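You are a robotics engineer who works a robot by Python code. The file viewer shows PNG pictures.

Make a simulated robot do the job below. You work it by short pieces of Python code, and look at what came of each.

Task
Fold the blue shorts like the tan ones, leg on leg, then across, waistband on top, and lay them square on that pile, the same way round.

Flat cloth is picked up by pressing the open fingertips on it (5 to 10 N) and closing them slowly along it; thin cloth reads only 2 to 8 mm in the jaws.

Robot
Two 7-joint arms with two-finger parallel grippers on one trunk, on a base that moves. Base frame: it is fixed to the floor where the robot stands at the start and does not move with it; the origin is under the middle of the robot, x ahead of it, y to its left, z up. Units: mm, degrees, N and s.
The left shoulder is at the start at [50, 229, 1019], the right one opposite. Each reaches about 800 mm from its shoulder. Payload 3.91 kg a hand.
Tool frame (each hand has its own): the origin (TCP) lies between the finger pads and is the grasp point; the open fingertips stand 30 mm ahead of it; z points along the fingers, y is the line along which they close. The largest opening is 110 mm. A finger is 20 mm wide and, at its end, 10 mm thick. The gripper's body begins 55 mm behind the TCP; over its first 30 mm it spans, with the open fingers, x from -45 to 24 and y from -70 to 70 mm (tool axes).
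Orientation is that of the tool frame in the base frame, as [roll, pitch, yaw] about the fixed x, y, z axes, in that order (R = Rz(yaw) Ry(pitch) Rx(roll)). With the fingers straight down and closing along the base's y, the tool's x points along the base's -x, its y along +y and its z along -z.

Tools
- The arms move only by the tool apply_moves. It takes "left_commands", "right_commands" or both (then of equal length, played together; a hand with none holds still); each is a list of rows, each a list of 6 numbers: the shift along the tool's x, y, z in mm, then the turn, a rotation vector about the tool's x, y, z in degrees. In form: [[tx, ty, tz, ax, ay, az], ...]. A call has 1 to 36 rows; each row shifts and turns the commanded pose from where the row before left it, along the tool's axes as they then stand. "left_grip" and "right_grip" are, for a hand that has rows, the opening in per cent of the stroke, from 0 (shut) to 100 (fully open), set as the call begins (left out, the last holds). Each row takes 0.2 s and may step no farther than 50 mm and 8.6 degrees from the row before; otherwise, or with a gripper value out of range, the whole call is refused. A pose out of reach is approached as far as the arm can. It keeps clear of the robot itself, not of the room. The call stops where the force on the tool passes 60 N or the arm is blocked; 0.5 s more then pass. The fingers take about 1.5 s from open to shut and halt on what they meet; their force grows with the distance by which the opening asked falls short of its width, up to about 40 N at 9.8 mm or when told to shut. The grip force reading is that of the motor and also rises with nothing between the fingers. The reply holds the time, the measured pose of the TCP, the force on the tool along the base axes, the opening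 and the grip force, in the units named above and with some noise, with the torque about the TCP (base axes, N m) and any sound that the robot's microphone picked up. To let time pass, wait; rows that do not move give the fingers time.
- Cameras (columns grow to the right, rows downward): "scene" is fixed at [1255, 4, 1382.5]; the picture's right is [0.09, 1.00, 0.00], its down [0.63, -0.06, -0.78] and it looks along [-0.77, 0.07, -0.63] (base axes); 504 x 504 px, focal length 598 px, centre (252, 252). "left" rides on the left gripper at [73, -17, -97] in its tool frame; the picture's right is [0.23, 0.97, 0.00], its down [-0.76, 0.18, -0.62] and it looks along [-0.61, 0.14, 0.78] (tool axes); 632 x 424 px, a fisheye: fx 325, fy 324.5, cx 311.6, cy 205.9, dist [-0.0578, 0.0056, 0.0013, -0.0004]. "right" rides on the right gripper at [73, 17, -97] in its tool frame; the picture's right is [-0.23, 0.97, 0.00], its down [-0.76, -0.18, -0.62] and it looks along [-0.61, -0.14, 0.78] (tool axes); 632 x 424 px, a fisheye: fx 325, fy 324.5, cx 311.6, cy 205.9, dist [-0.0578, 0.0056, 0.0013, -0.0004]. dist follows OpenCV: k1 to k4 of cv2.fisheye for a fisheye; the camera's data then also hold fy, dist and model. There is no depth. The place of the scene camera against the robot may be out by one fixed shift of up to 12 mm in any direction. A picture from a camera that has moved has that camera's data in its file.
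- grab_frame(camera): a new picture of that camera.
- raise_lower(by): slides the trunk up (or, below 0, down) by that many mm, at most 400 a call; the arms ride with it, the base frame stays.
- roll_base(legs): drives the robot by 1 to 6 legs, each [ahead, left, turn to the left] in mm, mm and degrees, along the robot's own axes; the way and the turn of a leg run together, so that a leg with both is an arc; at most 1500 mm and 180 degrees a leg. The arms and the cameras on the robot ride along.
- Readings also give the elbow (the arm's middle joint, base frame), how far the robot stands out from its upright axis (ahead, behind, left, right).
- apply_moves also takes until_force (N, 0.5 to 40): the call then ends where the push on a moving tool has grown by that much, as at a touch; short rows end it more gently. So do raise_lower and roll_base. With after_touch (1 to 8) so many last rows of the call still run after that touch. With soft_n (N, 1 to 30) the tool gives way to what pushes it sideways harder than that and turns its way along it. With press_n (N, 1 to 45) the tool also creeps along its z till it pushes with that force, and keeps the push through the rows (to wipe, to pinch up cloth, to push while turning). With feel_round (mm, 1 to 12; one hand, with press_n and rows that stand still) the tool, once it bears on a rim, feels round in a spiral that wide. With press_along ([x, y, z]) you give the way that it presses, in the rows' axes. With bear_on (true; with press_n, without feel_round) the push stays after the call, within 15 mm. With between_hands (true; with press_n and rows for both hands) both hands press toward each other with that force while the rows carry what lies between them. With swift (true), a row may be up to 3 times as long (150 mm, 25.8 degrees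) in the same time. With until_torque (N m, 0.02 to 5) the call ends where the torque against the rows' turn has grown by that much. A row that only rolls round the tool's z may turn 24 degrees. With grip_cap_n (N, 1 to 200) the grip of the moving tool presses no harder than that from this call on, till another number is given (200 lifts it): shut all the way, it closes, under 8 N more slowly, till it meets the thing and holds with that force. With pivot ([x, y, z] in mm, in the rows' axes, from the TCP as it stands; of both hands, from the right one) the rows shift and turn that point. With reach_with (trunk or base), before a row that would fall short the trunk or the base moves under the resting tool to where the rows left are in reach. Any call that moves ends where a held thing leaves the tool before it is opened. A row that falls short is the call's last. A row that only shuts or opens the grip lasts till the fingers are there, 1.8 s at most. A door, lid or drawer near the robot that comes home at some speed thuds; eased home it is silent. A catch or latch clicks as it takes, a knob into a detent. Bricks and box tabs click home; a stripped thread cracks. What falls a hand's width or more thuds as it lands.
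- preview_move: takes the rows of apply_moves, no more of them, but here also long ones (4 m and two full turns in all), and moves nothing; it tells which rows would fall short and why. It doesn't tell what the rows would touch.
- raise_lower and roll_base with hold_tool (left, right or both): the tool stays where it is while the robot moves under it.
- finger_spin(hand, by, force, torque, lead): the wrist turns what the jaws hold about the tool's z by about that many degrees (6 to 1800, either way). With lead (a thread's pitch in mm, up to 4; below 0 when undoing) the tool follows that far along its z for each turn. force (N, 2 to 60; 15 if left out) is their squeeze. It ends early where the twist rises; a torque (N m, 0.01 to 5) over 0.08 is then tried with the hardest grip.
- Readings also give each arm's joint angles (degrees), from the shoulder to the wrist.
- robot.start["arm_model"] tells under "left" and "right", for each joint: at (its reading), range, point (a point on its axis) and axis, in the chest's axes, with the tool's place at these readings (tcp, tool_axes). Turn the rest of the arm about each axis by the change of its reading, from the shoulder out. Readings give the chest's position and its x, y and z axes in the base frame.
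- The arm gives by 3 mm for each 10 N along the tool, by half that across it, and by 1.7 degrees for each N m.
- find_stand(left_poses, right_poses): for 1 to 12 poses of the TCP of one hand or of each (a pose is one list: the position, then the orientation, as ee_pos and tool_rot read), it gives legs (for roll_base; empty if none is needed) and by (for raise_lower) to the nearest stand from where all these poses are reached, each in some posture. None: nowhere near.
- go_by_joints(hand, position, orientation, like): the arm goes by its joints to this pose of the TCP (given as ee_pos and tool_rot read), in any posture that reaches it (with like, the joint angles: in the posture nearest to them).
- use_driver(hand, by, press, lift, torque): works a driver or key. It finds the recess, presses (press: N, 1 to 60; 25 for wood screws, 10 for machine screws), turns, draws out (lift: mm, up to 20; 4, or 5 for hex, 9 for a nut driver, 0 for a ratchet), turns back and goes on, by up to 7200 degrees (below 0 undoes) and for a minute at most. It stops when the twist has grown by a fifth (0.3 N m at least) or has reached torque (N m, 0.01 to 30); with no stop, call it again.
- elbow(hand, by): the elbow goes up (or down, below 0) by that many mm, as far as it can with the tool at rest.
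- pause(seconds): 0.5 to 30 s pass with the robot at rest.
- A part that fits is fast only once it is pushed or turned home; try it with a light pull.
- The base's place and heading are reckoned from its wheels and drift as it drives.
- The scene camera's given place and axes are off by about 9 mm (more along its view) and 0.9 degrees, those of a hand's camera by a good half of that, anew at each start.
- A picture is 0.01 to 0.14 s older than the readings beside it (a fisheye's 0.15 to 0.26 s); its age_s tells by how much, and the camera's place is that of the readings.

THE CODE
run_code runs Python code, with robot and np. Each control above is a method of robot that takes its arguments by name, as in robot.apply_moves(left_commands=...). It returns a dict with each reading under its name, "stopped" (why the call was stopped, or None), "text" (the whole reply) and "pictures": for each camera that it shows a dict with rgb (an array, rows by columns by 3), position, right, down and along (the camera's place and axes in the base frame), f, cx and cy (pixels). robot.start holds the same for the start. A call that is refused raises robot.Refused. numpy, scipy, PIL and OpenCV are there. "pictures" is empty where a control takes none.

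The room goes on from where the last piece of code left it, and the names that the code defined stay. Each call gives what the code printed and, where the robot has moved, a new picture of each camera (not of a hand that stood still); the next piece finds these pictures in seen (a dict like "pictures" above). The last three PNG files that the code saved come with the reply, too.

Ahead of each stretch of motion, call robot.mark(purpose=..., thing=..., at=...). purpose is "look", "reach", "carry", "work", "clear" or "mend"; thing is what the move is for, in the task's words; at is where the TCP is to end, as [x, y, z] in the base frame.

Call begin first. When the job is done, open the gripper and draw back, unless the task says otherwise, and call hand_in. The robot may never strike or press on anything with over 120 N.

Request:
begin()

```text
The code runs in /workdir/runs/start0.
time_s: 0.0
left_ee_pos: [440.5, 270.6, 1053.6]
left_tool_rot: [-179.7, 0.4, 179.8]
left_contact_force: [0.0, 0.0, 0.0]
left_torque: [0.0, 0.0, 0.0]
left_gripper_width: 110.0
left_gripper_force: 0.1
left_joint angles: [142.4, 46.3, -122.4, 92.4, -56.1, 97.2, -141.9]
left_elbow: [196.9, 440.9, 1192.0]
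right_ee_pos: [332.0, -119.6, 1055.0]
right_tool_rot: [179.9, 0.5, 179.9]
right_contact_force: [0.0, 0.0, 0.0]
right_torque: [0.0, 0.0, 0.0]
right_gripper_width: 110.0
right_gripper_force: 0.1
right_joint angles: [132.9, 37.5, -94.8, 111.5, -50.9, 97.2, -104.8]
right_elbow: [240.2, -401.9, 1194.0]
trunk travel left (down, up): [-239.0, 264.0]
robot x, y, heading: [1.2, -1.1, 0.1]
stands out: [490.0, 300.0, 510.0, 460.0]
chest position: [0.1, 0.2, 1019.3]
chest axes: [[1.0, 0.0, 0.0], [0.0, 1.0, 0.0], [0.0, 0.0, 1.0]]
at 0 s; pictures: scene, right, left
```

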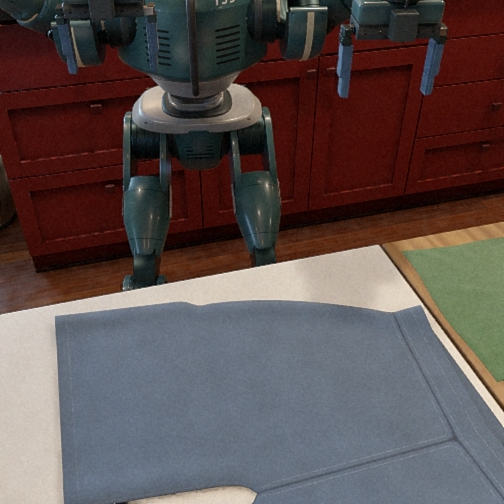

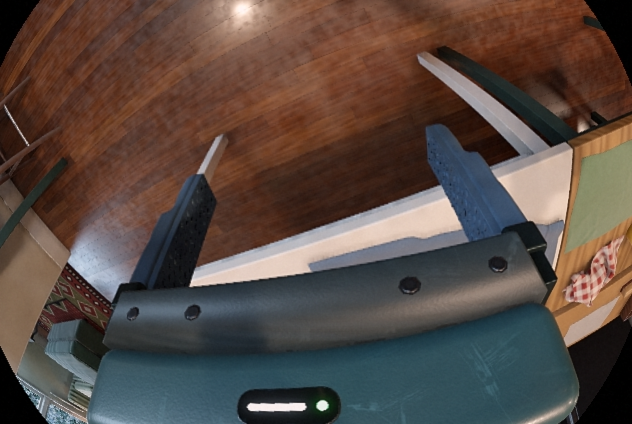

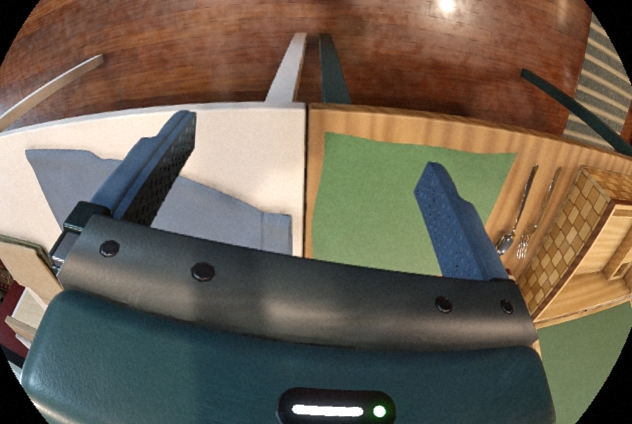

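```python
import numpy as np, cv2, json
from PIL import Image
print(robot.start.keys())
for k,v in robot.start.items():
    if k!='pictures': print(k, v)
for c,p in robot.start['pictures'].items():
    print(c,{k:(v if k!='rgb' else v.shape) for k,v in p.items()})
    Image.fromarray(p['rgb']).resize((p['rgb'].shape[1]*2,p['rgb'].shape[0]*2),Image.LANCZOS).save(f'{c}0.png')
```

```text
dict_keys(['stopped', 'text', 'time_s', 'left_ee_pos', 'left_tool_rot', 'left_contact_force', 'left_torque', 'left_gripper_width', 'left_gripper_force', 'left_joint angles', 'left_elbow', 'right_ee_pos', 'right_tool_rot', 'right_contact_force', 'right_torque', 'right_gripper_width', 'right_gripper_force', 'right_joint angles', 'right_elbow', 'trunk travel left (down, up)', 'robot x, y, heading', 'stands out', 'chest position', 'chest axes', 'pictures', 'arm_model'])
stopped None
text time_s: 0.0
left_ee_pos: [440.5, 270.6, 1053.6]
left_tool_rot: [-179.7, 0.4, 179.8]
left_contact_force: [0.0, 0.0, 0.0]
left_torque: [0.0, 0.0, 0.0]
left_gripper_width: 110.0
left_gripper_force: 0.1
left_joint angles: [142.4, 46.3, -122.4, 92.4, -56.1, 97.2, -141.9]
left_elbow: [196.9, 440.9, 1192.0]
right_ee_pos: [332.0, -119.6, 1055.0]
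right_tool_rot: [179.9, 0.5, 179.9]
right_contact_force: [0.0, 0.0, 0.0]
right_torque: [0.0, 0.0, 0.0]
right_gripper_width: 110.0
right_gripper_force: 0.1
right_joint angles: [132.9, 37.5, -94.8, 111.5, -50.9, 97.2, -104.8]
right_elbow: [240.2, -401.9, 1194.0]
trunk travel left (down, up): [-239.0, 264.0]
robot x, y, heading: [1.2, -1.1, 0.1]
stands out: [490.0, 300.0, 510.0, 460.0]
chest position: [0.1, 0.2, 1019.3]
chest axes: [[1.0, 0.0, 0.0], [0.0, 1.0, 0.0], [0.0, 0.0, 1.0]]
time_s 0.0
left_ee_pos [440.5, 270.6, 1053.6]
left_tool_rot [-179.7, 0.4, 179.8]
left_contact_force [0.0, 0.0, 0.0]
left_torque [0.0, 0.0, 0.0]
left_gripper_width 110.0
left_gripper_force 0.1
left_joint angles [142.4, 46.3, -122.4, 92.4, -56.1, 97.2, -141.9]
left_elbow [196.9, 440.9, 1192.0]
right_ee_pos [332.0, -119.6, 1055.0]
right_tool_rot [179.9, 0.5, 179.9]
right_contact_force [0.0, 0.0, 0.0]
right_torque [0.0, 0.0, 0.0]
right_gripper_width 110.0
right_gripper_force 0.1
right_joint angles [132.9, 37.5, -94.8, 111.5, -50.9, 97.2, -104.8]
right_elbow [240.2, -401.9, 1194.0]
trunk travel left (down, up) [-239.0, 264.0]
robot x, y, heading [1.2, -1.1, 0.1]
stands out [490.0, 300.0, 510.0, 460.0]
chest position [0.1, 0.2, 1019.3]
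chest axes [[1.0, 0.0, 0.0], [0.0, 1.0, 0.0], [0.0, 0.0, 1.0]]
arm_model {'left': {'at': [142.4, 46.31, -122.36, 92.37, -56.06, 97.18, -141.95], 'range': [[-66.0, 170.0], [-23.0, 147.0], [-147.0, 147.0], [2.0, 144.0], [-164.0, 164.0], [-115.0, 115.0], [-172.0, 172.0]], 'point': [[50.0, 164.6, 0.0], [50.0, 229.0, 0.0], [89.2, 296.2, 50.9], [196.6, 441.5, 172.8], [280.4, 396.6, 196.8], [439.2, 271.6, 224.3], [439.7, 271.3, 169.3]], 'axis': [[0.0, -1.0, 0.0], [-0.7923, 0.0, 0.6101], [-0.4214, -0.7231, -0.5473], [0.4332, 0.3697, -0.822], [-0.7786, 0.6129, -0.1346], [0.6185, 0.7858, 0.0001], [-0.0078, 0.006, 1.0]], 'slides': [False, False, False, False, False, False, False], 'tcp': [440.7, 270.4, 34.3], 'tool_axes': [[-1.0, 0.0027, -0.0078], [0.0027, 1.0, -0.0059], [0.0078, -0.006, -1.0]]}, 'right': {'at': [132.94, 37.49, -94.81, 111.53, -50.9, 97.17, -104.78], 'range': [[-66.0, 170.0], [-23.0, 147.0], [-147.0, 147.0], [2.0, 144.0], [-164.0, 164.0], [-115.0, 115.0], [-172.0, 172.0]], 'point': [[50.0, -164.6, 0.0], [50.0, -229.0, 0.0], [104.0, -285.6, 50.3], [240.1, -401.9, 174.6], [278.9, -315.4, 199.6], [330.5, -119.7, 225.9], [331.0, -119.6, 170.9]], 'axis': [[0.0, -1.0, 0.0], [0.6812, 0.0, -0.7321], [0.5809, -0.6087, 0.5405], [-0.6414, 0.0666, 0.7643], [0.253, 0.9588, 0.1288], [-0.9666, 0.2562, -0.0083], [0.009, 0.0018, -1.0]], 'slides': [False, False, False, False, False, False, False], 'tcp': [332.2, -119.4, 35.9], 'tool_axes': [[-1.0, 0.0011, -0.009], [0.0011, 1.0, 0.0018], [0.009, 0.0018, -1.0]]}}
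scene {'position': array([1255. ,    4. , 1382.5]), 'right': array([0.0879, 0.9961, 0.    ]), 'down': array([ 0.6273, -0.0553, -0.7768]), 'along': array([-0.7738,  0.0683, -0.6297]), 'f': 598.0, 'cx': 252.0, 'cy': 252.0, 'age_s': 0.121, 'rgb': (504, 504, 3)}
right {'position': array([ 257.4, -103.2, 1152. ]), 'right': array([0.2287, 0.9735, 0.0041]), 'down': array([ 0.756 , -0.1803,  0.6293]), 'along': array([ 0.6134, -0.1408, -0.7772]), 'f': 325.0, 'cx': 311.6, 'cy': 205.9, 'fy': 324.5, 'dist': array([-0.0578,  0.0056,  0.0013, -0.0004]), 'model': 'fisheye', 'age_s': 0.194, 'rgb': (424, 632, 3)}
left {'position': array([ 366.8,  254.8, 1150.6]), 'right': array([-0.2242,  0.9745, -0.0073]), 'down': array([0.7574, 0.179 , 0.6279]), 'along': array([ 0.6132,  0.1353, -0.7782]), 'f': 325.0, 'cx': 311.6, 'cy': 205.9, 'fy': 324.5, 'dist': array([-0.0578,  0.0056,  0.0013, -0.0004]), 'model': 'fisheye', 'age_s': 0.218, 'rgb': (424, 632, 3)}
at 0 s; pictures: scene0.png, right0.png, left0.png
```

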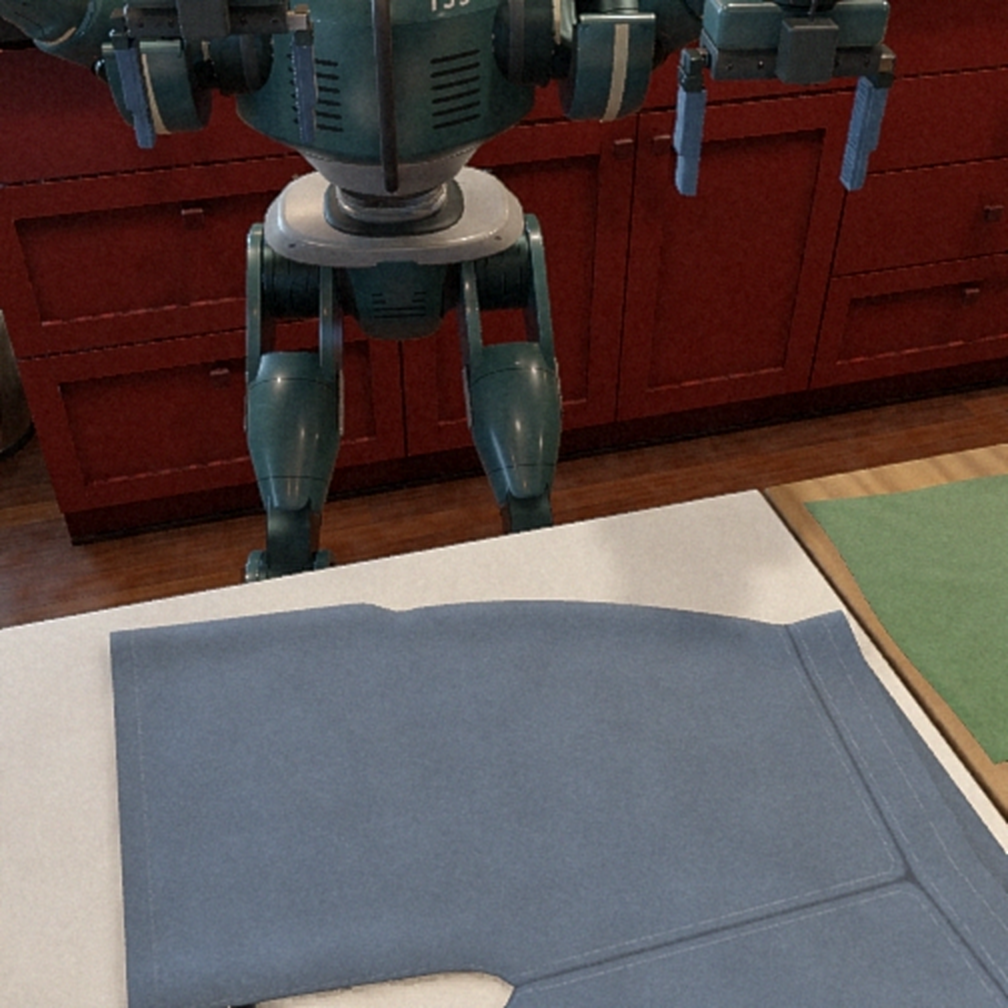

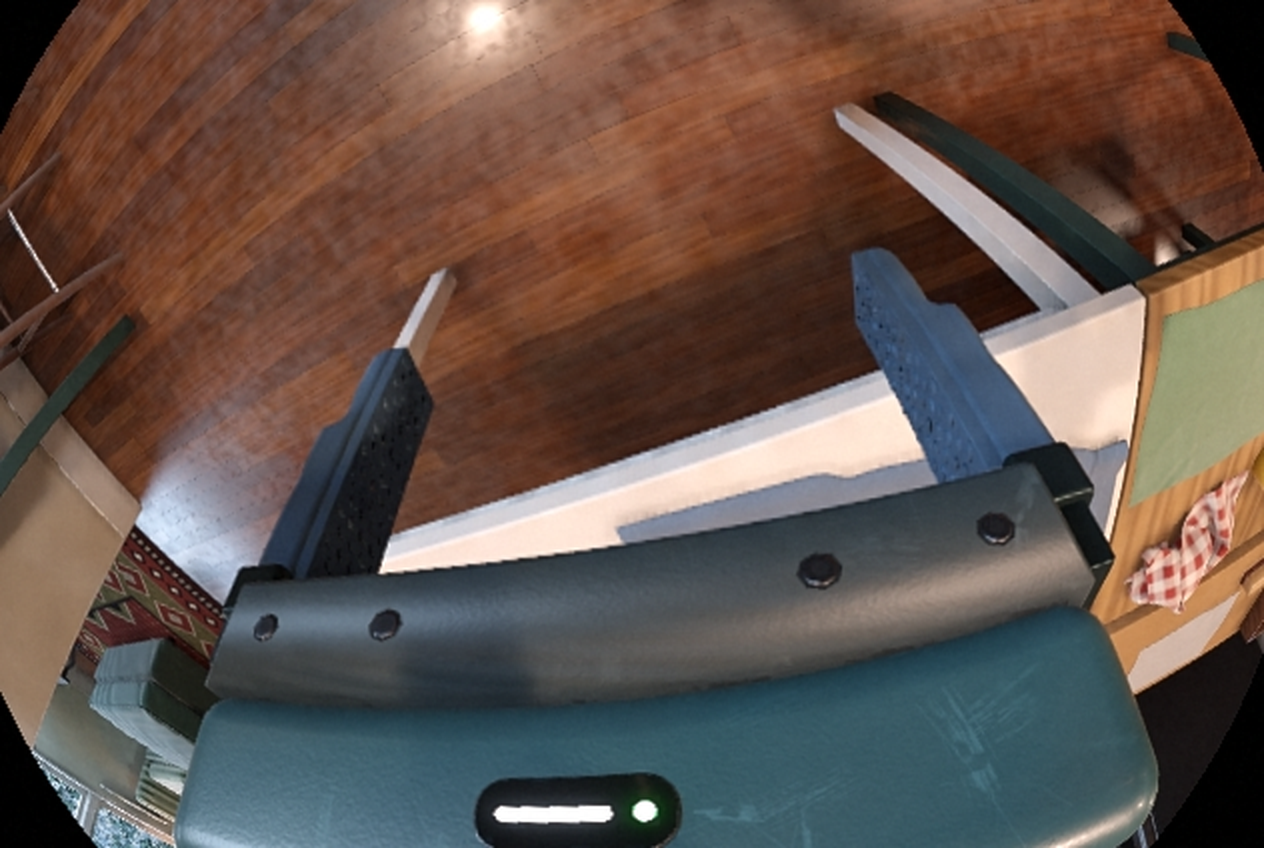

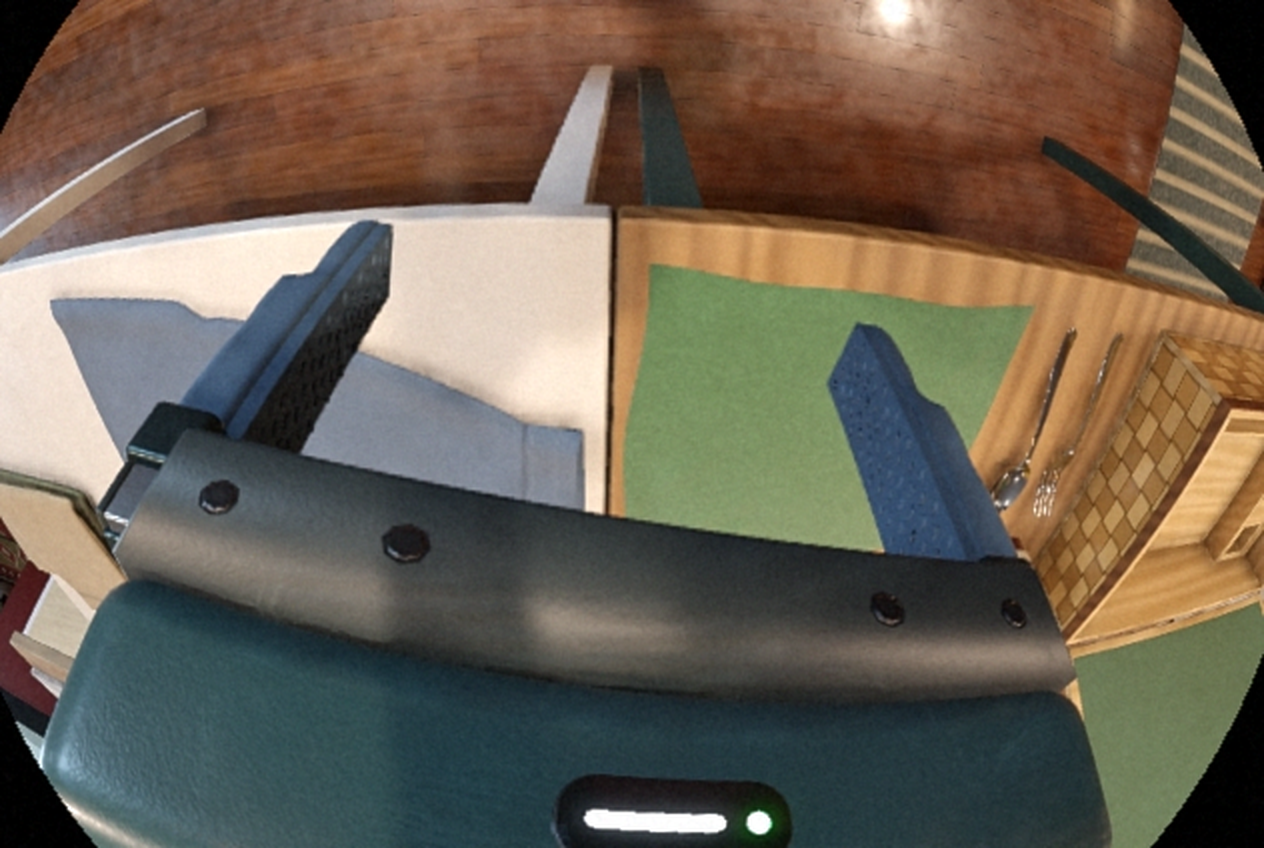

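```python
from scipy.spatial.transform import Rotation as Rot
def ray(p,u,v):
    if p.get('model')=='fisheye':
        x=(u-p['cx'])/p['f']; y=(v-p['cy'])/p['fy']
        td=np.hypot(x,y); k=p['dist']; t=td
        for _ in range(20):
            t=t-(t*(1+k[0]*t**2+k[1]*t**4+k[2]*t**6+k[3]*t**8)-td)/(1+3*k[0]*t**2+5*k[1]*t**4+7*k[2]*t**6+9*k[3]*t**8)
        s=np.sin(t)/max(td,1e-9)
        d=np.array([x*s,y*s,np.cos(t)])
    else:
        d=np.array([(u-p['cx'])/p['f'],(v-p['cy'])/p['f'],1.]); d/=np.linalg.norm(d)
    return np.array(p['position']), d[0]*np.array(p['right'])+d[1]*np.array(p['down'])+d[2]*np.array(p['along'])
def proj(p,P):
    P=np.asarray(P,float)-np.array(p['position'])
    x=P@np.array(p['right']); y=P@np.array(p['down']); z=P@np.array(p['along'])
    if p.get('model')=='fisheye':
        r=np.hypot(x,y); t=np.arctan2(r,z); k=p['dist']
        td=t*(1+k[0]*t**2+k[1]*t**4+k[2]*t**6+k[3]*t**8)
        s=td/np.maximum(r,1e-9)
        u=p['cx']+p['f']*x*s; v=p['cy']+p['fy']*y*s
        u=np.where(t<1.45,u,-1e4)
        return u,v
    u=p['cx']+p['f']*x/z; v=p['cy']+p['f']*y/z
    return np.where(z>0,u,-1e4),v
def onz(p,u,v,z):
    o,d=ray(p,u,v); return o+d*(z-o[2])/d[2]
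def tri(obs):
    A=np.zeros((3,3)); b=np.zeros(3); R=[]
    for p,u,v in obs:
        o,d=ray(p,u,v); M=np.eye(3)-np.outer(d,d); A+=M; b+=M@o; R.append((o,M))
    X=np.linalg.solve(A,b)
    return X.round(1),[round(float(np.linalg.norm(M@(X-o))),1) for o,M in R]
def topview(p,z,xr=(350,1250),yr=(-750,450),s=1.0,grid=100,name=None):
    # picture: up = +x, left = +y
    xs=np.arange(xr[1],xr[0],-1/s); ys=np.arange(yr[1],yr[0],-1/s)
    X,Y=np.meshgrid(xs,ys,indexing='ij')
    u,v=proj(p,np.stack([X,Y,np.full_like(X,z)],-1))
    im=cv2.remap(np.ascontiguousarray(p['rgb']),u.astype(np.float32),v.astype(np.float32),cv2.INTER_CUBIC)
    if grid:
        for x in range(int(np.ceil(xr[0]/grid))*grid,xr[1],grid):
            r=int((xr[1]-x)*s)
            cv2.putText(im,str(x),(2,r-2),0,0.45,(255,255,0),1)
            for y in range(int(np.ceil(yr[0]/grid))*grid,yr[1],grid):
                cv2.drawMarker(im,(int((yr[1]-y)*s),r),(255,255,0),cv2.MARKER_CROSS,7,1)
        for y in range(int(np.ceil(yr[0]/grid))*grid,yr[1],grid):
            cv2.putText(im,str(y),(int((yr[1]-y)*s)+2,12),0,0.45,(255,255,0),1)
    if name: Image.fromarray(im).save(name)
    return im
S0=robot.start['pictures']; sc,le,ri=S0['scene'],S0['left'],S0['right']
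print(tri([(sc,380,244.5),(le,304.5,108.5),(ri,572,149)]))
print(tri([(sc,55.5,316),(le,25,150.5),(ri,308.5,264)]))
print(tri([(sc,421.5,305),(le,291.5,215),(ri,563.5,220.5)]))
print(tri([(sc,403,250.5),(le,325.5,132),(ri,581,158)]))
```

```text
(array([517.1, 277.6, 788. ]), [4.3, 7.4, 8.0])
(array([ 647.8, -208.3,  798.3]), [6.3, 9.0, 10.3])
(array([673.3, 294.2, 801.4]), [3.7, 7.0, 8.4])
(array([539.5, 308.8, 790.3]), [3.6, 5.7, 6.5])
at 0 s; pictures: none, as the robot has not moved
```

```python
a=topview(sc,795,name='t_sc.png');b=topview(le,795,name='t_le.png');c=topview(ri,795,name='t_ri.png')
```

```text
at 0 s; pictures: t_sc.png, t_le.png, t_ri.png
```

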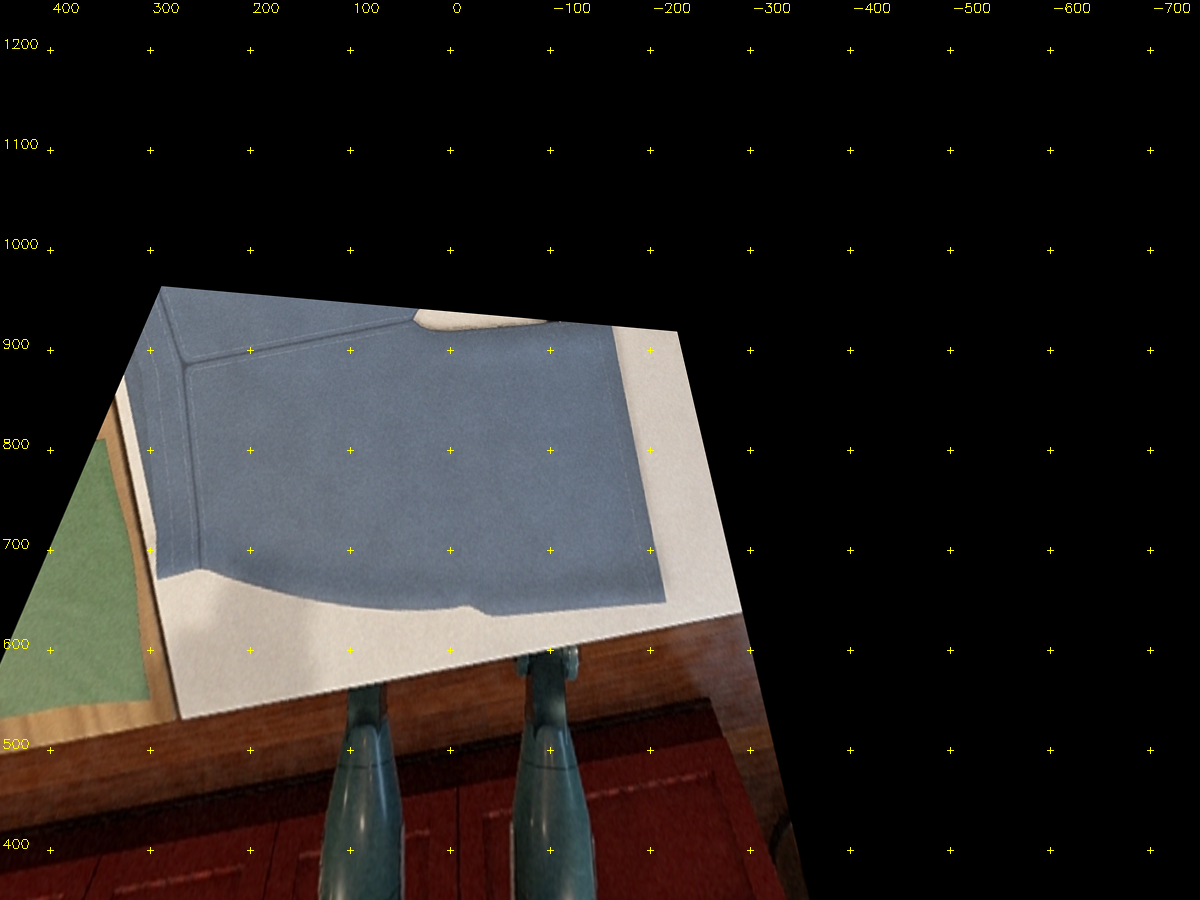

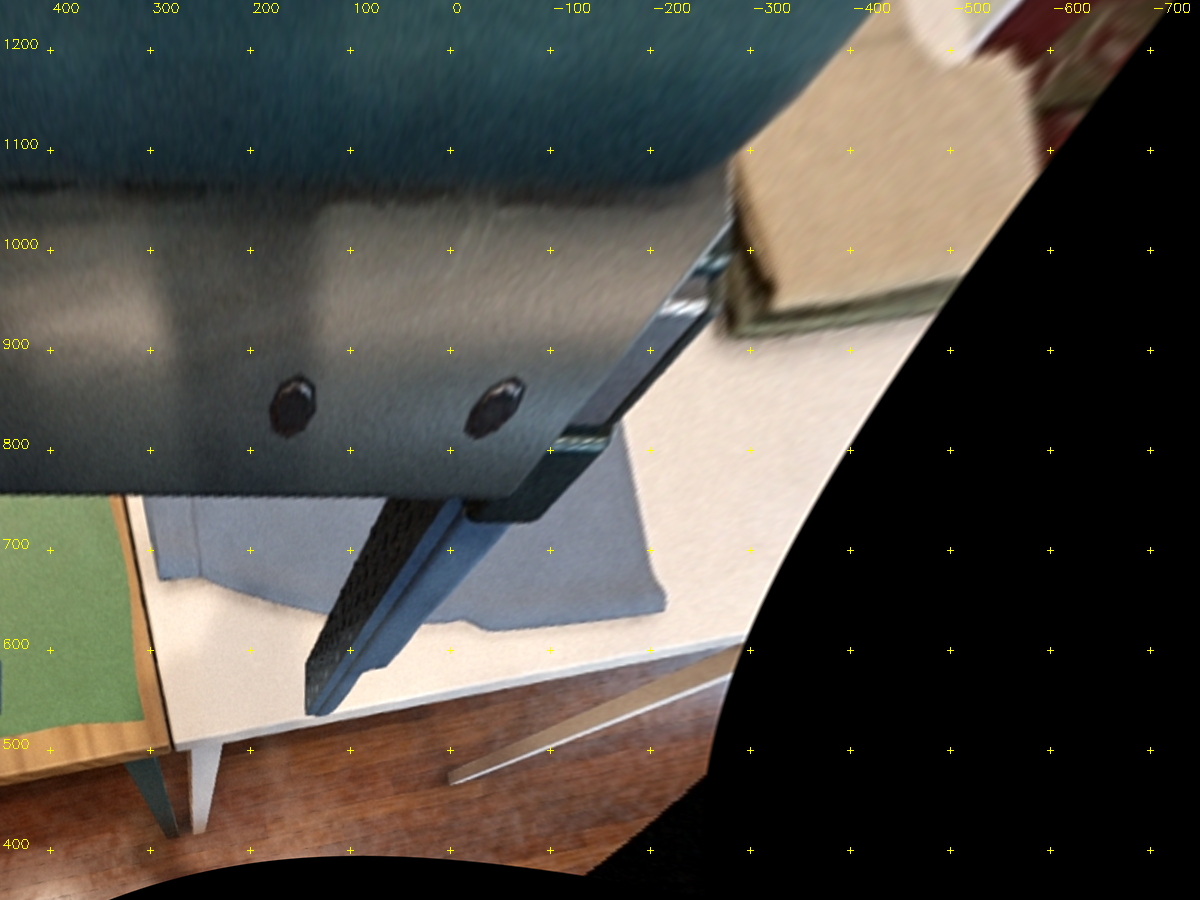

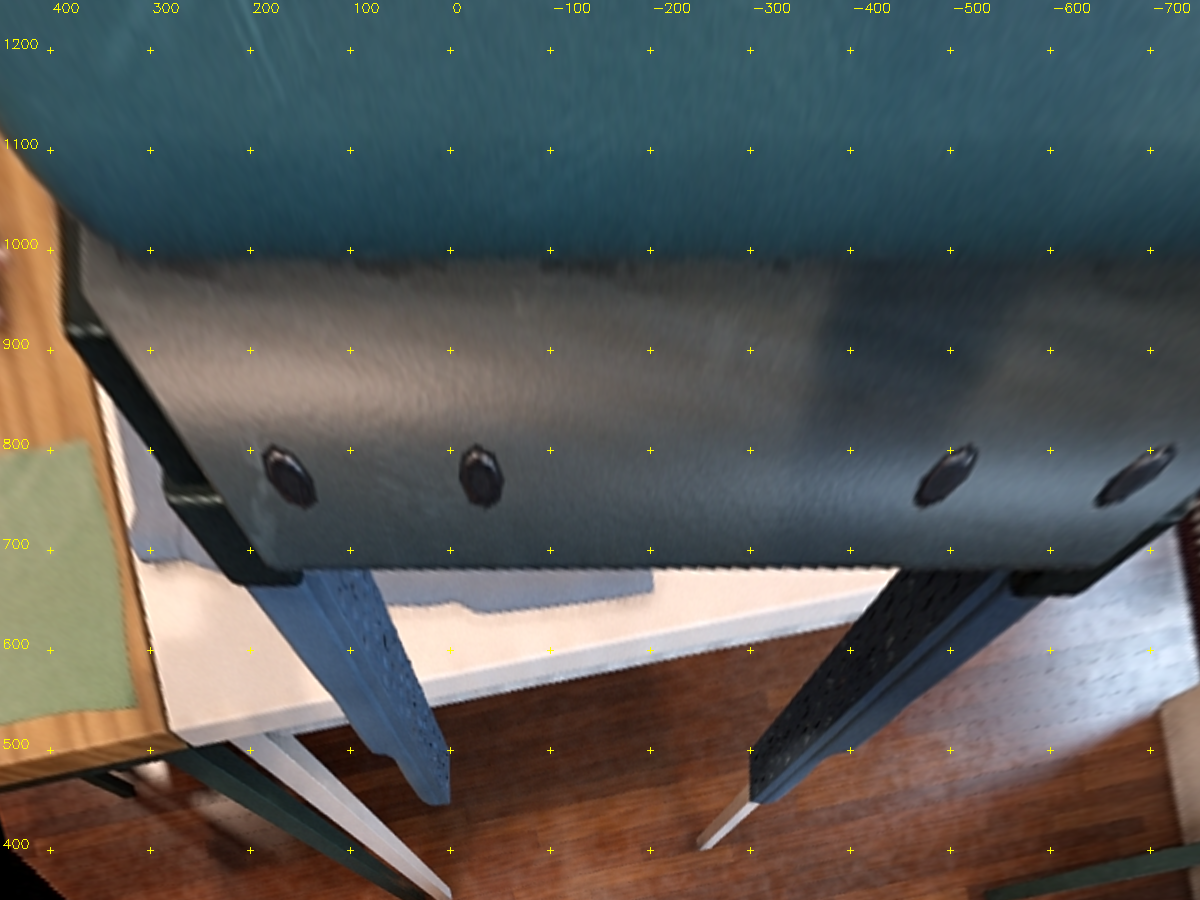

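```python
ST=dict(robot.start)
def upd(r):
    for k,v in r.items():
        if k!='pictures': ST[k]=v
    return r
def cur(h):
    return np.array(ST[h+'_ee_pos'],float), Rot.from_euler('xyz',ST[h+'_tool_rot'],degrees=True)
DOWN=Rot.from_matrix(np.diag([-1.,1,-1]))
def ori(yaw=0,tilt=0,tdir=0):
    # fingers down, turned by yaw about z, then tips leaned by tilt toward heading tdir
    ax=np.array([np.sin(np.radians(tdir)),-np.cos(np.radians(tdir)),0])
    return Rot.from_rotvec(ax*np.radians(tilt))*Rot.from_euler('z',yaw,degrees=True)*DOWN
def rows_from(p0,R0,poses):
    out=[]
    for p,R in poses:
        out.append([*map(float,R0.inv().apply(np.asarray(p,float)-p0)),*map(float,np.degrees((R0.inv()*R).as_rotvec()))])
        p0,R0=np.asarray(p,float),R
    return out
def ease(n):
    t=np.arange(1,n+1)/n
    return 0.5*t+0.5*(1-np.cos(np.pi*t))/2
def seg(a,b,n,e=True):
    rv=(a[1].inv()*b[1]).as_rotvec()
    return [(np.asarray(a[0],float)+(np.asarray(b[0],float)-a[0])*s,a[1]*Rot.from_rotvec(rv*s)) for s in (ease(n) if e else np.arange(1,n+1)/n)]
def nrows(a,b,v=35,w=6):
    return max(1,int(np.ceil(max(np.linalg.norm(np.asarray(b[0],float)-a[0])/v,np.degrees((a[1].inv()*b[1]).magnitude())/w))))
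def brief(r):
    print('t',r.get('time_s'),'stopped',r.get('stopped'))
    for h in('left','right'):
        if h+'_ee_pos' in r: print(' ',h,r[h+'_ee_pos'],r[h+'_tool_rot'],'F',r[h+'_contact_force'],'w',r[h+'_gripper_width'],'g',r[h+'_gripper_force'],'elb',r.get(h+'_elbow'))
def mk(L=None,R=None):
    kw={}
    if L is not None: kw['left_commands']=rows_from(*cur('left'),L)
    if R is not None: kw['right_commands']=rows_from(*cur('right'),R)
    return kw
def play(L=None,R=None,**k):
    r=upd(robot.apply_moves(**mk(L,R),**k)); brief(r); return r
def prev(L=None,R=None):
    r=robot.preview_move(**mk(L,R)); print(r['text']); return r
gl=(np.array([500,230,1200.]),ori(0,16,0)); gr=(np.array([520,-230,1200.]),ori(0,18,0))
n=max(nrows(cur('left'),gl),nrows(cur('right'),gr))
Lp,Rp=seg(cur('left'),gl,n),seg(cur('right'),gr,n)
prev(Lp,Rp)
print(robot.find_stand(left_poses=[[1100,370,825,180,0,-169]],right_poses=[[1230,-80,825,180,0,-169]]))
```

```text
every row is in reach
{'stopped': None, 'text': 'legs: None\nby: None', 'legs': None, 'by': None, 'pictures': {}}
at 0 s; pictures: scene
```

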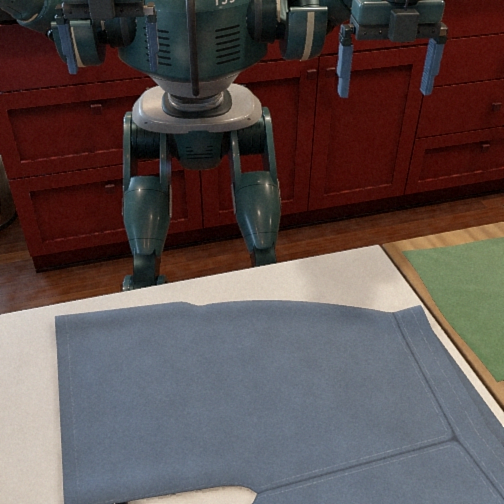

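```python
robot.mark(purpose="look",thing="blue shorts and the pile with the tan shorts",at=[520,-230,1200])
r=play(Lp,Rp)
print(r['text'])
P1={c:robot.grab_frame(camera=c)['pictures'][c] for c in('left','right')}
topview(P1['left'],795,xr=(450,1450),yr=(-800,500),name='t_le.png');topview(P1['right'],795,xr=(450,1450),yr=(-800,500),name='t_ri.png')
```

```text
t 2.1 stopped None
  left [500.1, 230.1, 1200.2] [-179.9, 15.9, 179.8] F [0.2, 0.0, -0.1] w 110.0 g 0.0 elb [217.0, 364.1, 1244.0]
  right [520.2, -230.0, 1200.3] [180.0, 17.7, -179.9] F [0.2, -0.1, -0.1] w 110.0 g 0.1 elb [246.0, -363.0, 1219.9]
time_s: 2.1
left_ee_pos: [500.1, 230.1, 1200.2]
left_tool_rot: [-179.9, 15.9, 179.8]
left_contact_force: [0.2, 0.0, -0.1]
left_torque: [-0.01, 0.02, -0.01]
left_gripper_width: 110.0
left_gripper_force: 0.0
left_joint angles: [145.0, 29.1, -114.7, 63.8, -58.2, 101.5, -149.7]
left_elbow: [217.0, 364.1, 1244.0]
right_ee_pos: [520.2, -230.0, 1200.3]
right_tool_rot: [180.0, 17.7, -179.9]
right_contact_force: [0.2, -0.1, -0.1]
right_torque: [0.02, 0.04, 0.0]
right_gripper_width: 110.0
right_gripper_force: 0.1
right_joint angles: [136.2, 29.1, -100.2, 59.8, -70.3, 105.9, -148.9]
right_elbow: [246.0, -363.0, 1219.9]
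left joints allow a turn about the tool's z of: [20.0, -330.0]
right joints allow a turn about the tool's z of: [330.0, -20.0]
trunk travel left (down, up): [-239.0, 264.0]
robot x, y, heading: [1.2, -1.1, 0.1]
stands out: [550.0, 300.0, 440.0, 430.0]
chest position: [0.2, 0.2, 1019.5]
chest axes: [[1.0, 0.0, -0.0001], [0.0, 1.0, 0.0], [0.0001, 0.0, 1.0]]
at 2 s; pictures: scene, right, left, t_le.png, t_ri.png
```

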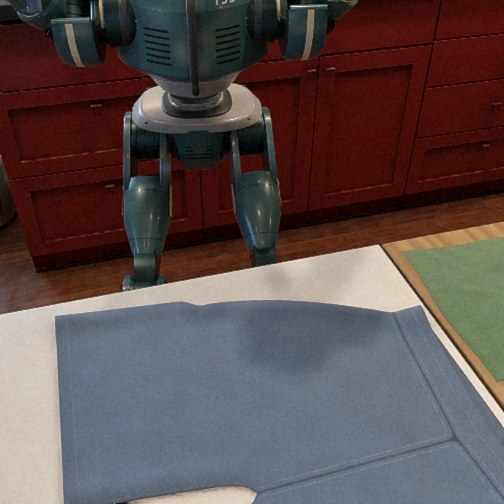

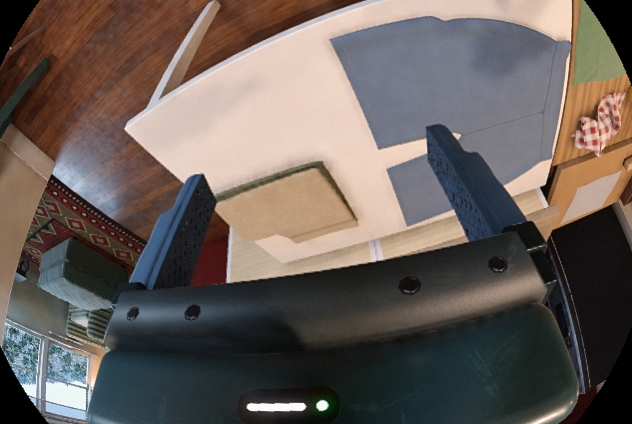

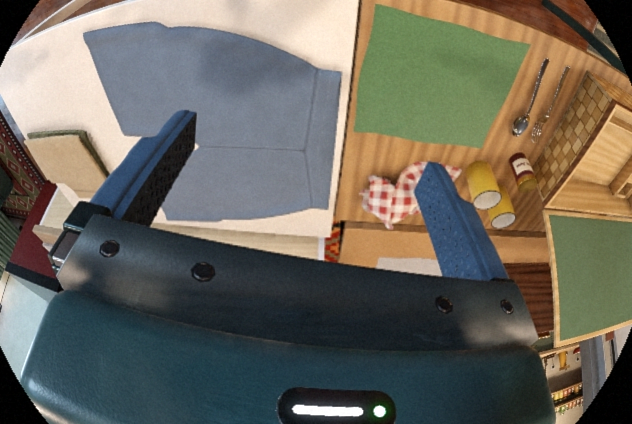

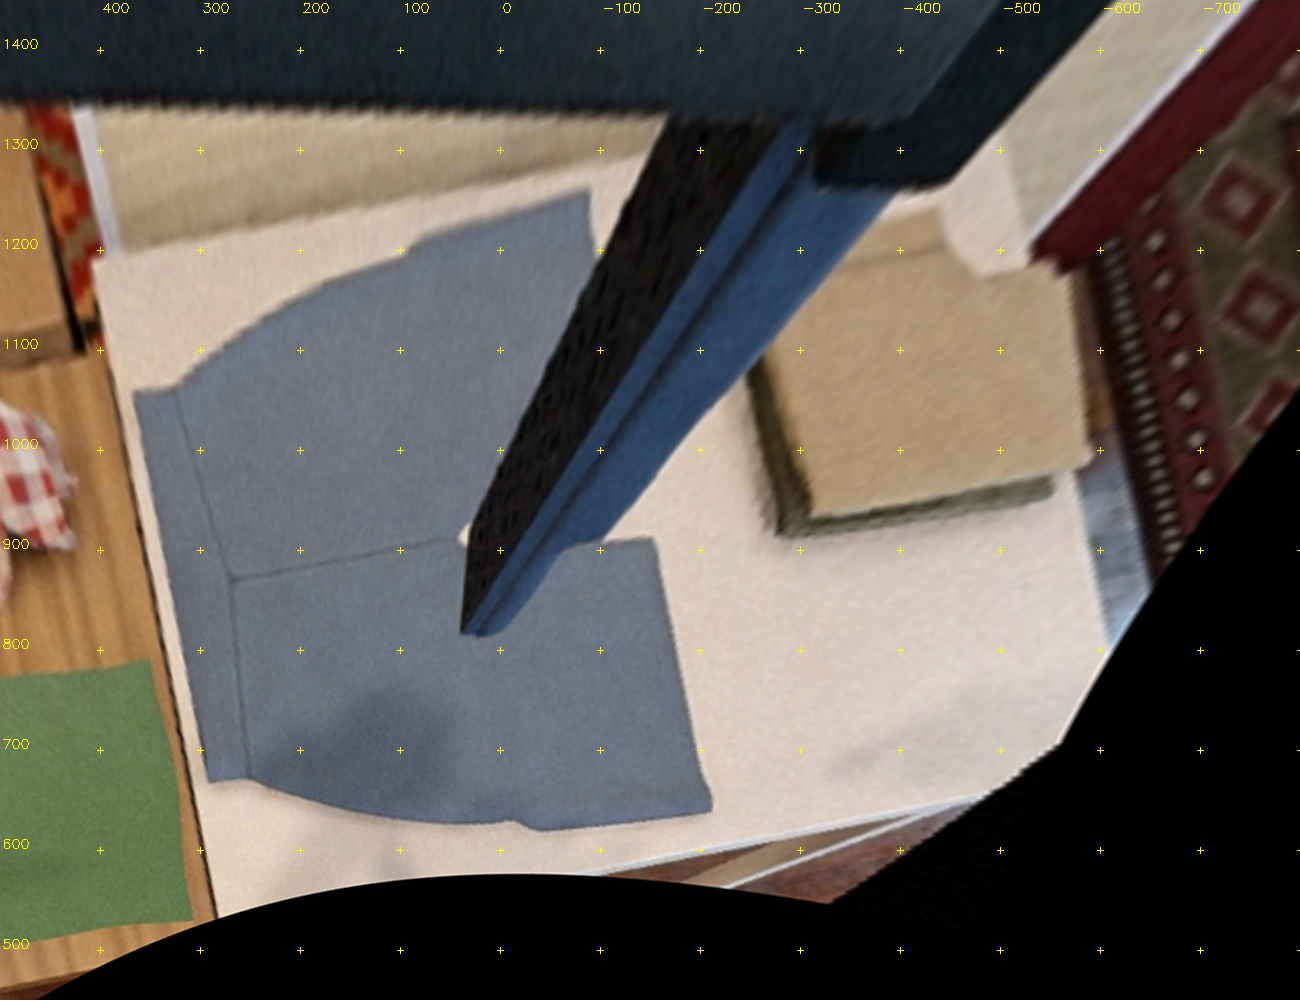

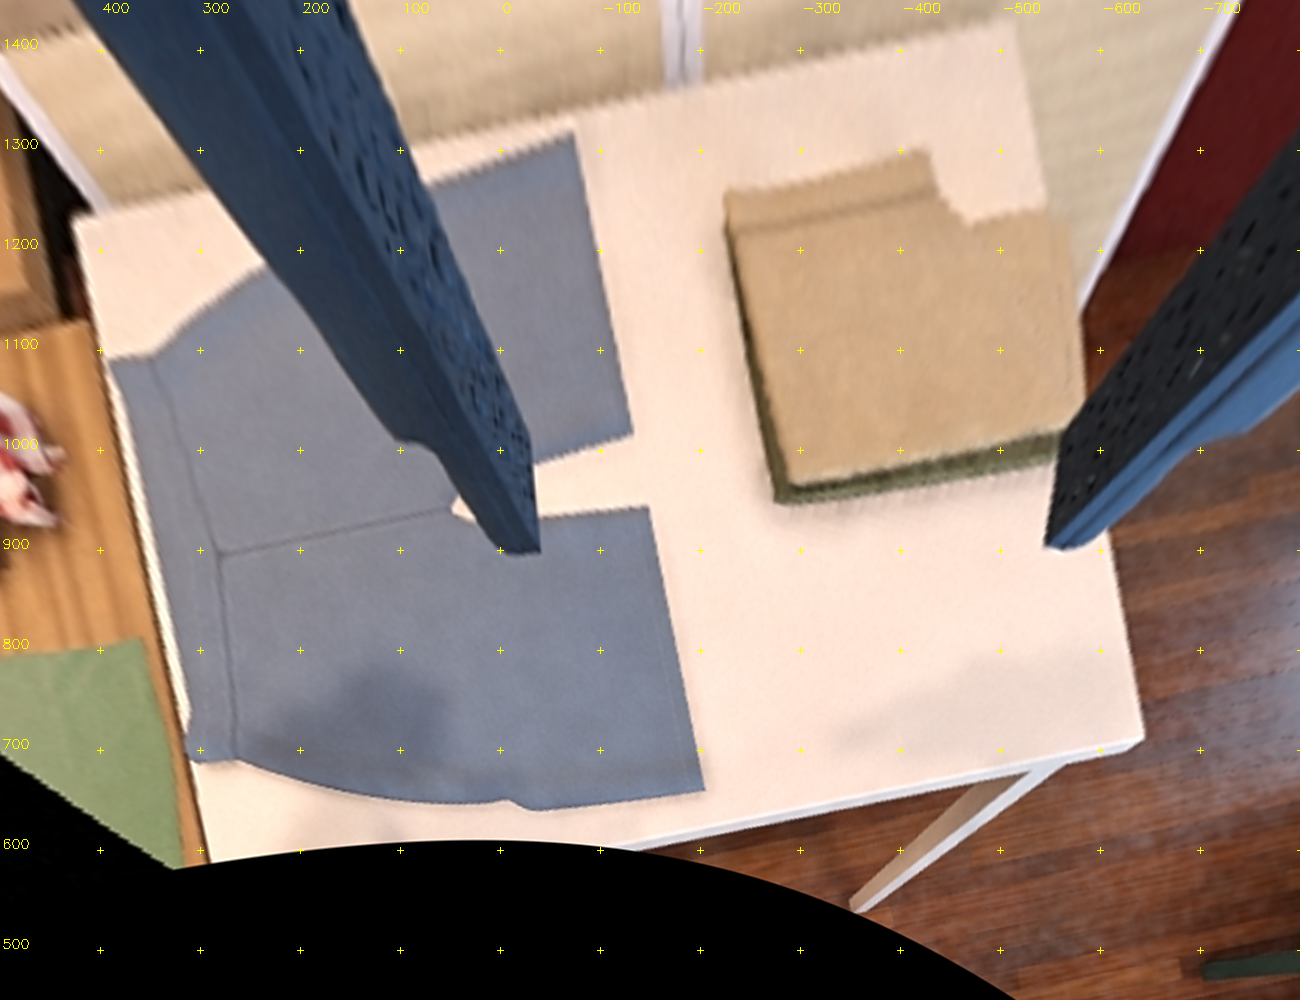

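```python
def pose6(p,R): return [*map(float,p),*map(float,R.as_euler('xyz',degrees=True))]
for tilt in (0,20,40):
  for x in (900,1000,1050,1100,1150,1200,1250):
    r=robot.find_stand(right_poses=[pose6([x,-60,825],ori(11,tilt,11))])
    print(tilt,x,r['legs'],r['by'])
im=P1['right']['rgb'][140:280,200:380]
Image.fromarray(im).resize((1260,980),Image.BICUBIC).save('z1.png')
im=P1['left']['rgb'][110:220,10:130]
Image.fromarray(im).resize((960,880),Image.BICUBIC).save('z2.png')
for (u,v) in [(197,131),(197,165),(148,180),(148,255),(197,92)]:
    o,d=ray(sc,u,v)
    print((u,v),[(o+d*(x-o[0])/d[0]).round() for x in (0,80,160)])
```

```text
0 900 [[375.0, -75.0, 0.0], [0.0, 0.0, 15.0]] 0.0
0 1000 [[300.0, 0.0, 0.0], [0.0, 0.0, 60.0]] 0.0
0 1050 [[375.0, -150.0, 0.0], [0.0, 0.0, 60.0]] 0.0
0 1100 [[375.0, -75.0, 0.0], [0.0, 0.0, 90.0]] 0.0
0 1150 [[450.0, -300.0, 0.0], [0.0, 0.0, 90.0]] -100.0
0 1200 [[450.0, -300.0, 0.0], [0.0, 0.0, 90.0]] -100.0
0 1250 None None
20 900 [[375.0, -75.0, 0.0]] 0.0
20 1000 [[300.0, 0.0, 0.0], [0.0, 0.0, 30.0]] 0.0
20 1050 [[375.0, -75.0, 0.0], [0.0, 0.0, 30.0]] 0.0
20 1100 [[375.0, -150.0, 0.0], [0.0, 0.0, 60.0]] 0.0
20 1150 [[375.0, -75.0, 0.0], [0.0, 0.0, 60.0]] -100.0
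20 1200 [[450.0, -300.0, 0.0], [0.0, 0.0, 90.0]] -100.0
20 1250 [[450.0, -300.0, 0.0], [0.0, 0.0, 90.0]] -100.0
40 900 [[300.0, 0.0, 0.0]] 0.0
40 1000 [[300.0, 0.0, 0.0], [0.0, 0.0, 15.0]] 0.0
40 1050 [[300.0, 0.0, 0.0], [0.0, 0.0, 30.0]] 0.0
40 1100 [[375.0, -75.0, 0.0], [0.0, 0.0, 30.0]] 0.0
40 1150 [[375.0, -150.0, 0.0], [0.0, 0.0, 60.0]] 0.0
40 1200 [[375.0, -75.0, 0.0], [0.0, 0.0, 60.0]] -100.0
40 1250 [[450.0, -300.0, 0.0], [0.0, 0.0, 90.0]] -100.0
(197, 131) [array([  0., -13., 730.]), array([ 80., -12., 772.]), array([160., -11., 813.])]
(197, 165) [array([  0., -18., 640.]), array([ 80., -17., 687.]), array([160., -15., 735.])]
(148, 180) [array([   0., -139.,  604.]), array([  80., -130.,  654.]), array([ 160., -120.,  703.])]
(148, 255) [array([   0., -164.,  371.]), array([  80., -153.,  435.]), array([ 160., -143.,  500.])]
(197, 92) [array([  0.,  -7., 825.]), array([ 80.,  -7., 861.]), array([160.,  -6., 896.])]
at 2 s; pictures: scene, z1.png, z2.png
```

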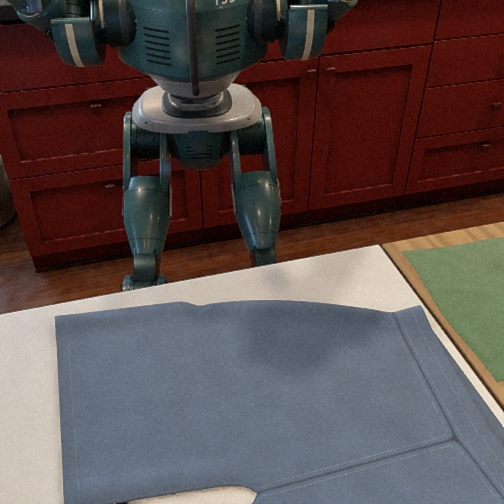

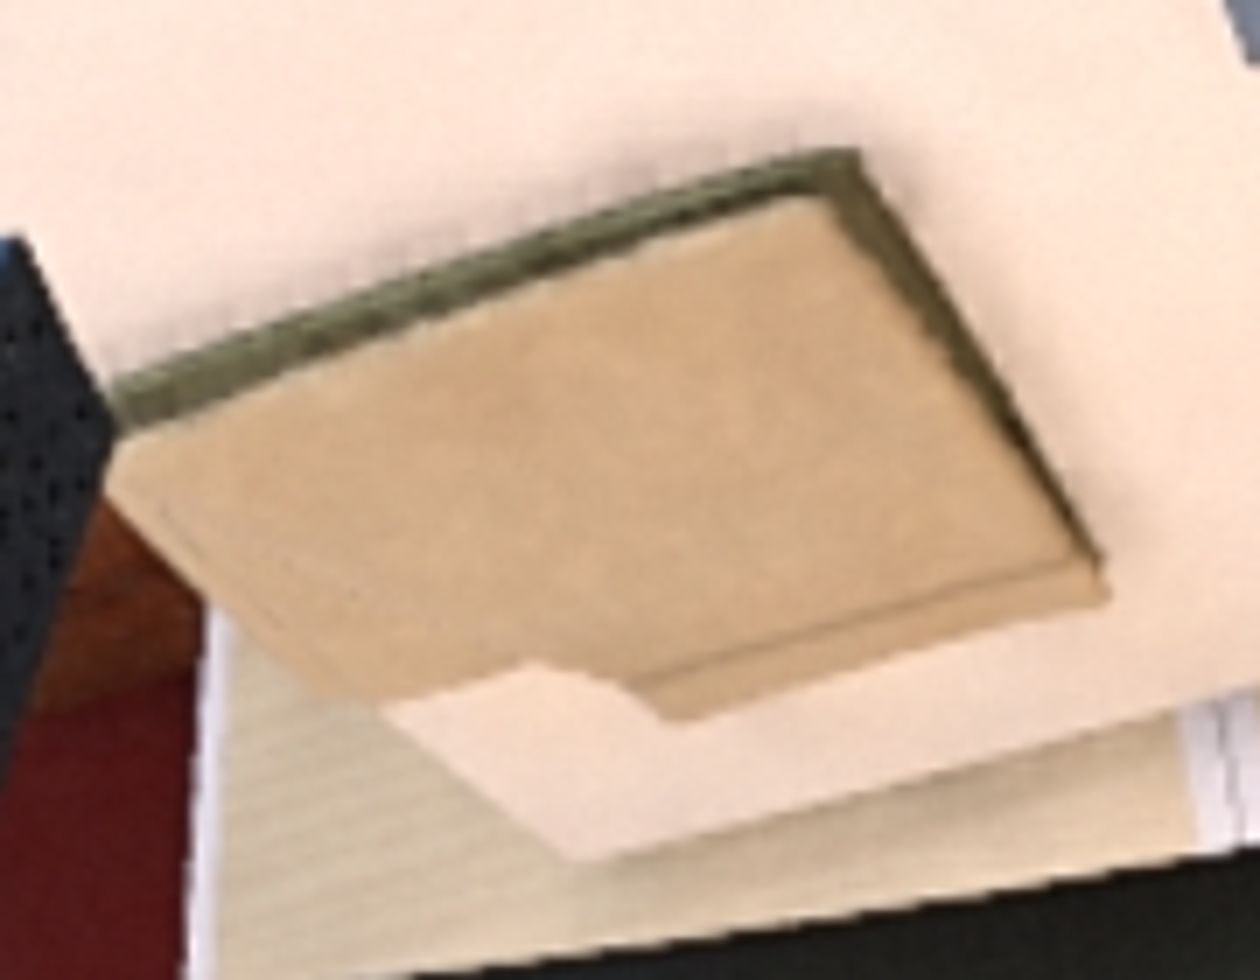

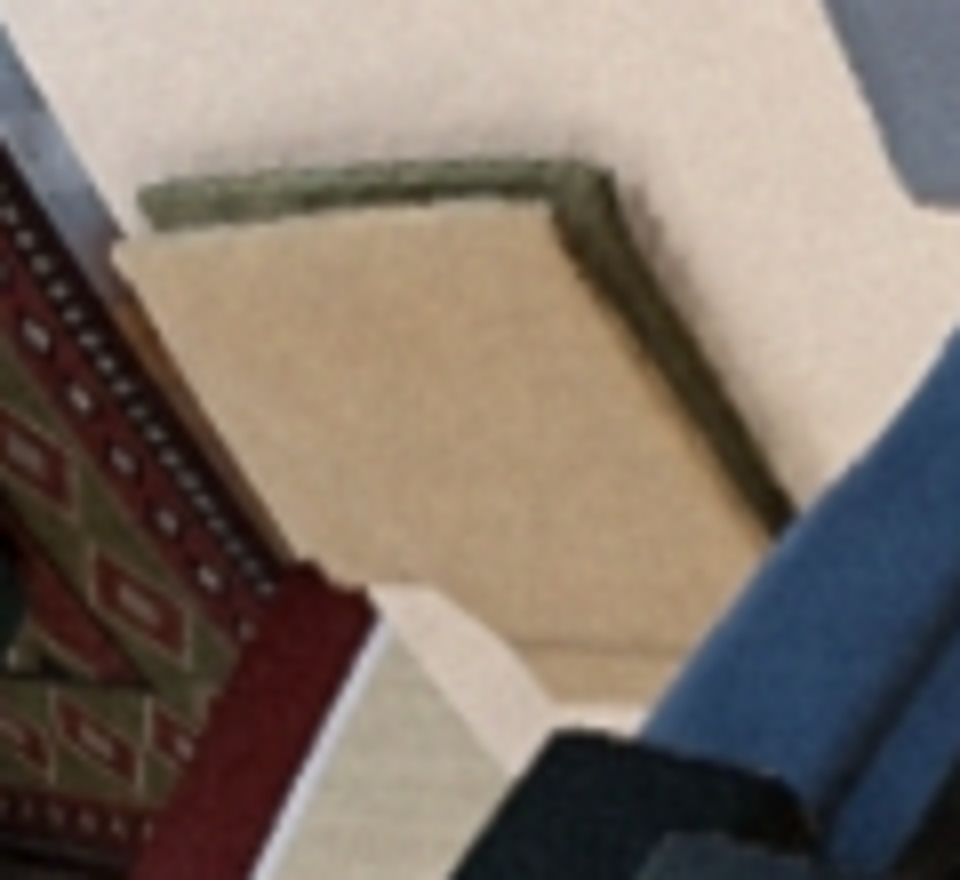

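```python
V={'sc':sc,'l0':le,'r0':ri,'l1':P1['left'],'r1':P1['right']}
def sheet(items,name,hw=12,z=8,cols=6):
    tiles=[]
    for lab,p,u,v in items:
        u0,v0=int(round(u)),int(round(v))
        im=cv2.copyMakeBorder(np.ascontiguousarray(p['rgb']),40,40,40,40,cv2.BORDER_CONSTANT)[v0+40-hw:v0+41+hw,u0+40-hw:u0+41+hw]
        im=cv2.resize(im,None,fx=z,fy=z,interpolation=cv2.INTER_CUBIC)
        c=(int((u-u0+hw+0.5)*z),int((v-v0+hw+0.5)*z))
        cv2.circle(im,c,2,(255,0,0),-1)
        for k in range(0,2*hw+1,4):
            cv2.line(im,(int((k+.5)*z),0),(int((k+.5)*z),5),(255,255,0));cv2.line(im,(0,int((k+.5)*z)),(5,int((k+.5)*z)),(255,255,0))
        cv2.putText(im,f'{lab} {u:.1f},{v:.1f}',(8,20),0,0.42,(0,255,0),1)
        tiles.append(cv2.copyMakeBorder(im,2,2,2,2,cv2.BORDER_CONSTANT))
    while len(tiles)%cols: tiles.append(np.zeros_like(tiles[0]))
    Image.fromarray(np.vstack([np.hstack(tiles[i:i+cols]) for i in range(0,len(tiles),cols)])).save(name)
OBS={
'hemN_out':{'sc':(55,316),'l0':(25,150),'r0':(308,264),'l1':(83,33),'r1':(330,40)},
'waistN':{'sc':(421,305),'l0':(291,215),'r0':(563,220),'l1':(341,72),'r1':(570,41)},
'seamN':{'sc':(394,312),'l1':(317,68),'l0':(263,212),'r1':(557,42)},
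'T':{'sc':(453,438),'l1':(304,150),'r1':(544,112)},
'crotch':{'sc':(257,491),'l1':(199,146),'r1':(461,135)},
'hemN_in':{'l1':(124,135),'r1':(379,149)},
'hemF_out':{'l1':(166,220),'r1':(407,226)},
'waistF':{'l1':(328,208),'r1':(553,157)},
'tabNL':{'sc':(380,244),'l0':(304,108),'r0':(572,149)},
'tabFL':{'l1':(330,235),'r1':(547,183)},
'matN':{'sc':(403,250),'l0':(325,132),'r0':(581,158),'l1':(376,4)},
'matF':{'sc':(497,381),'l1':(354,130),'r0':(565,253),'r1':(574,81)},
}
sheet([(f'{k[:8]}/{c}',V[c],*uv) for k,o in OBS.items() for c,uv in o.items()],'s1.png',cols=7)
```

```text
at 2 s; pictures: s1.png
```

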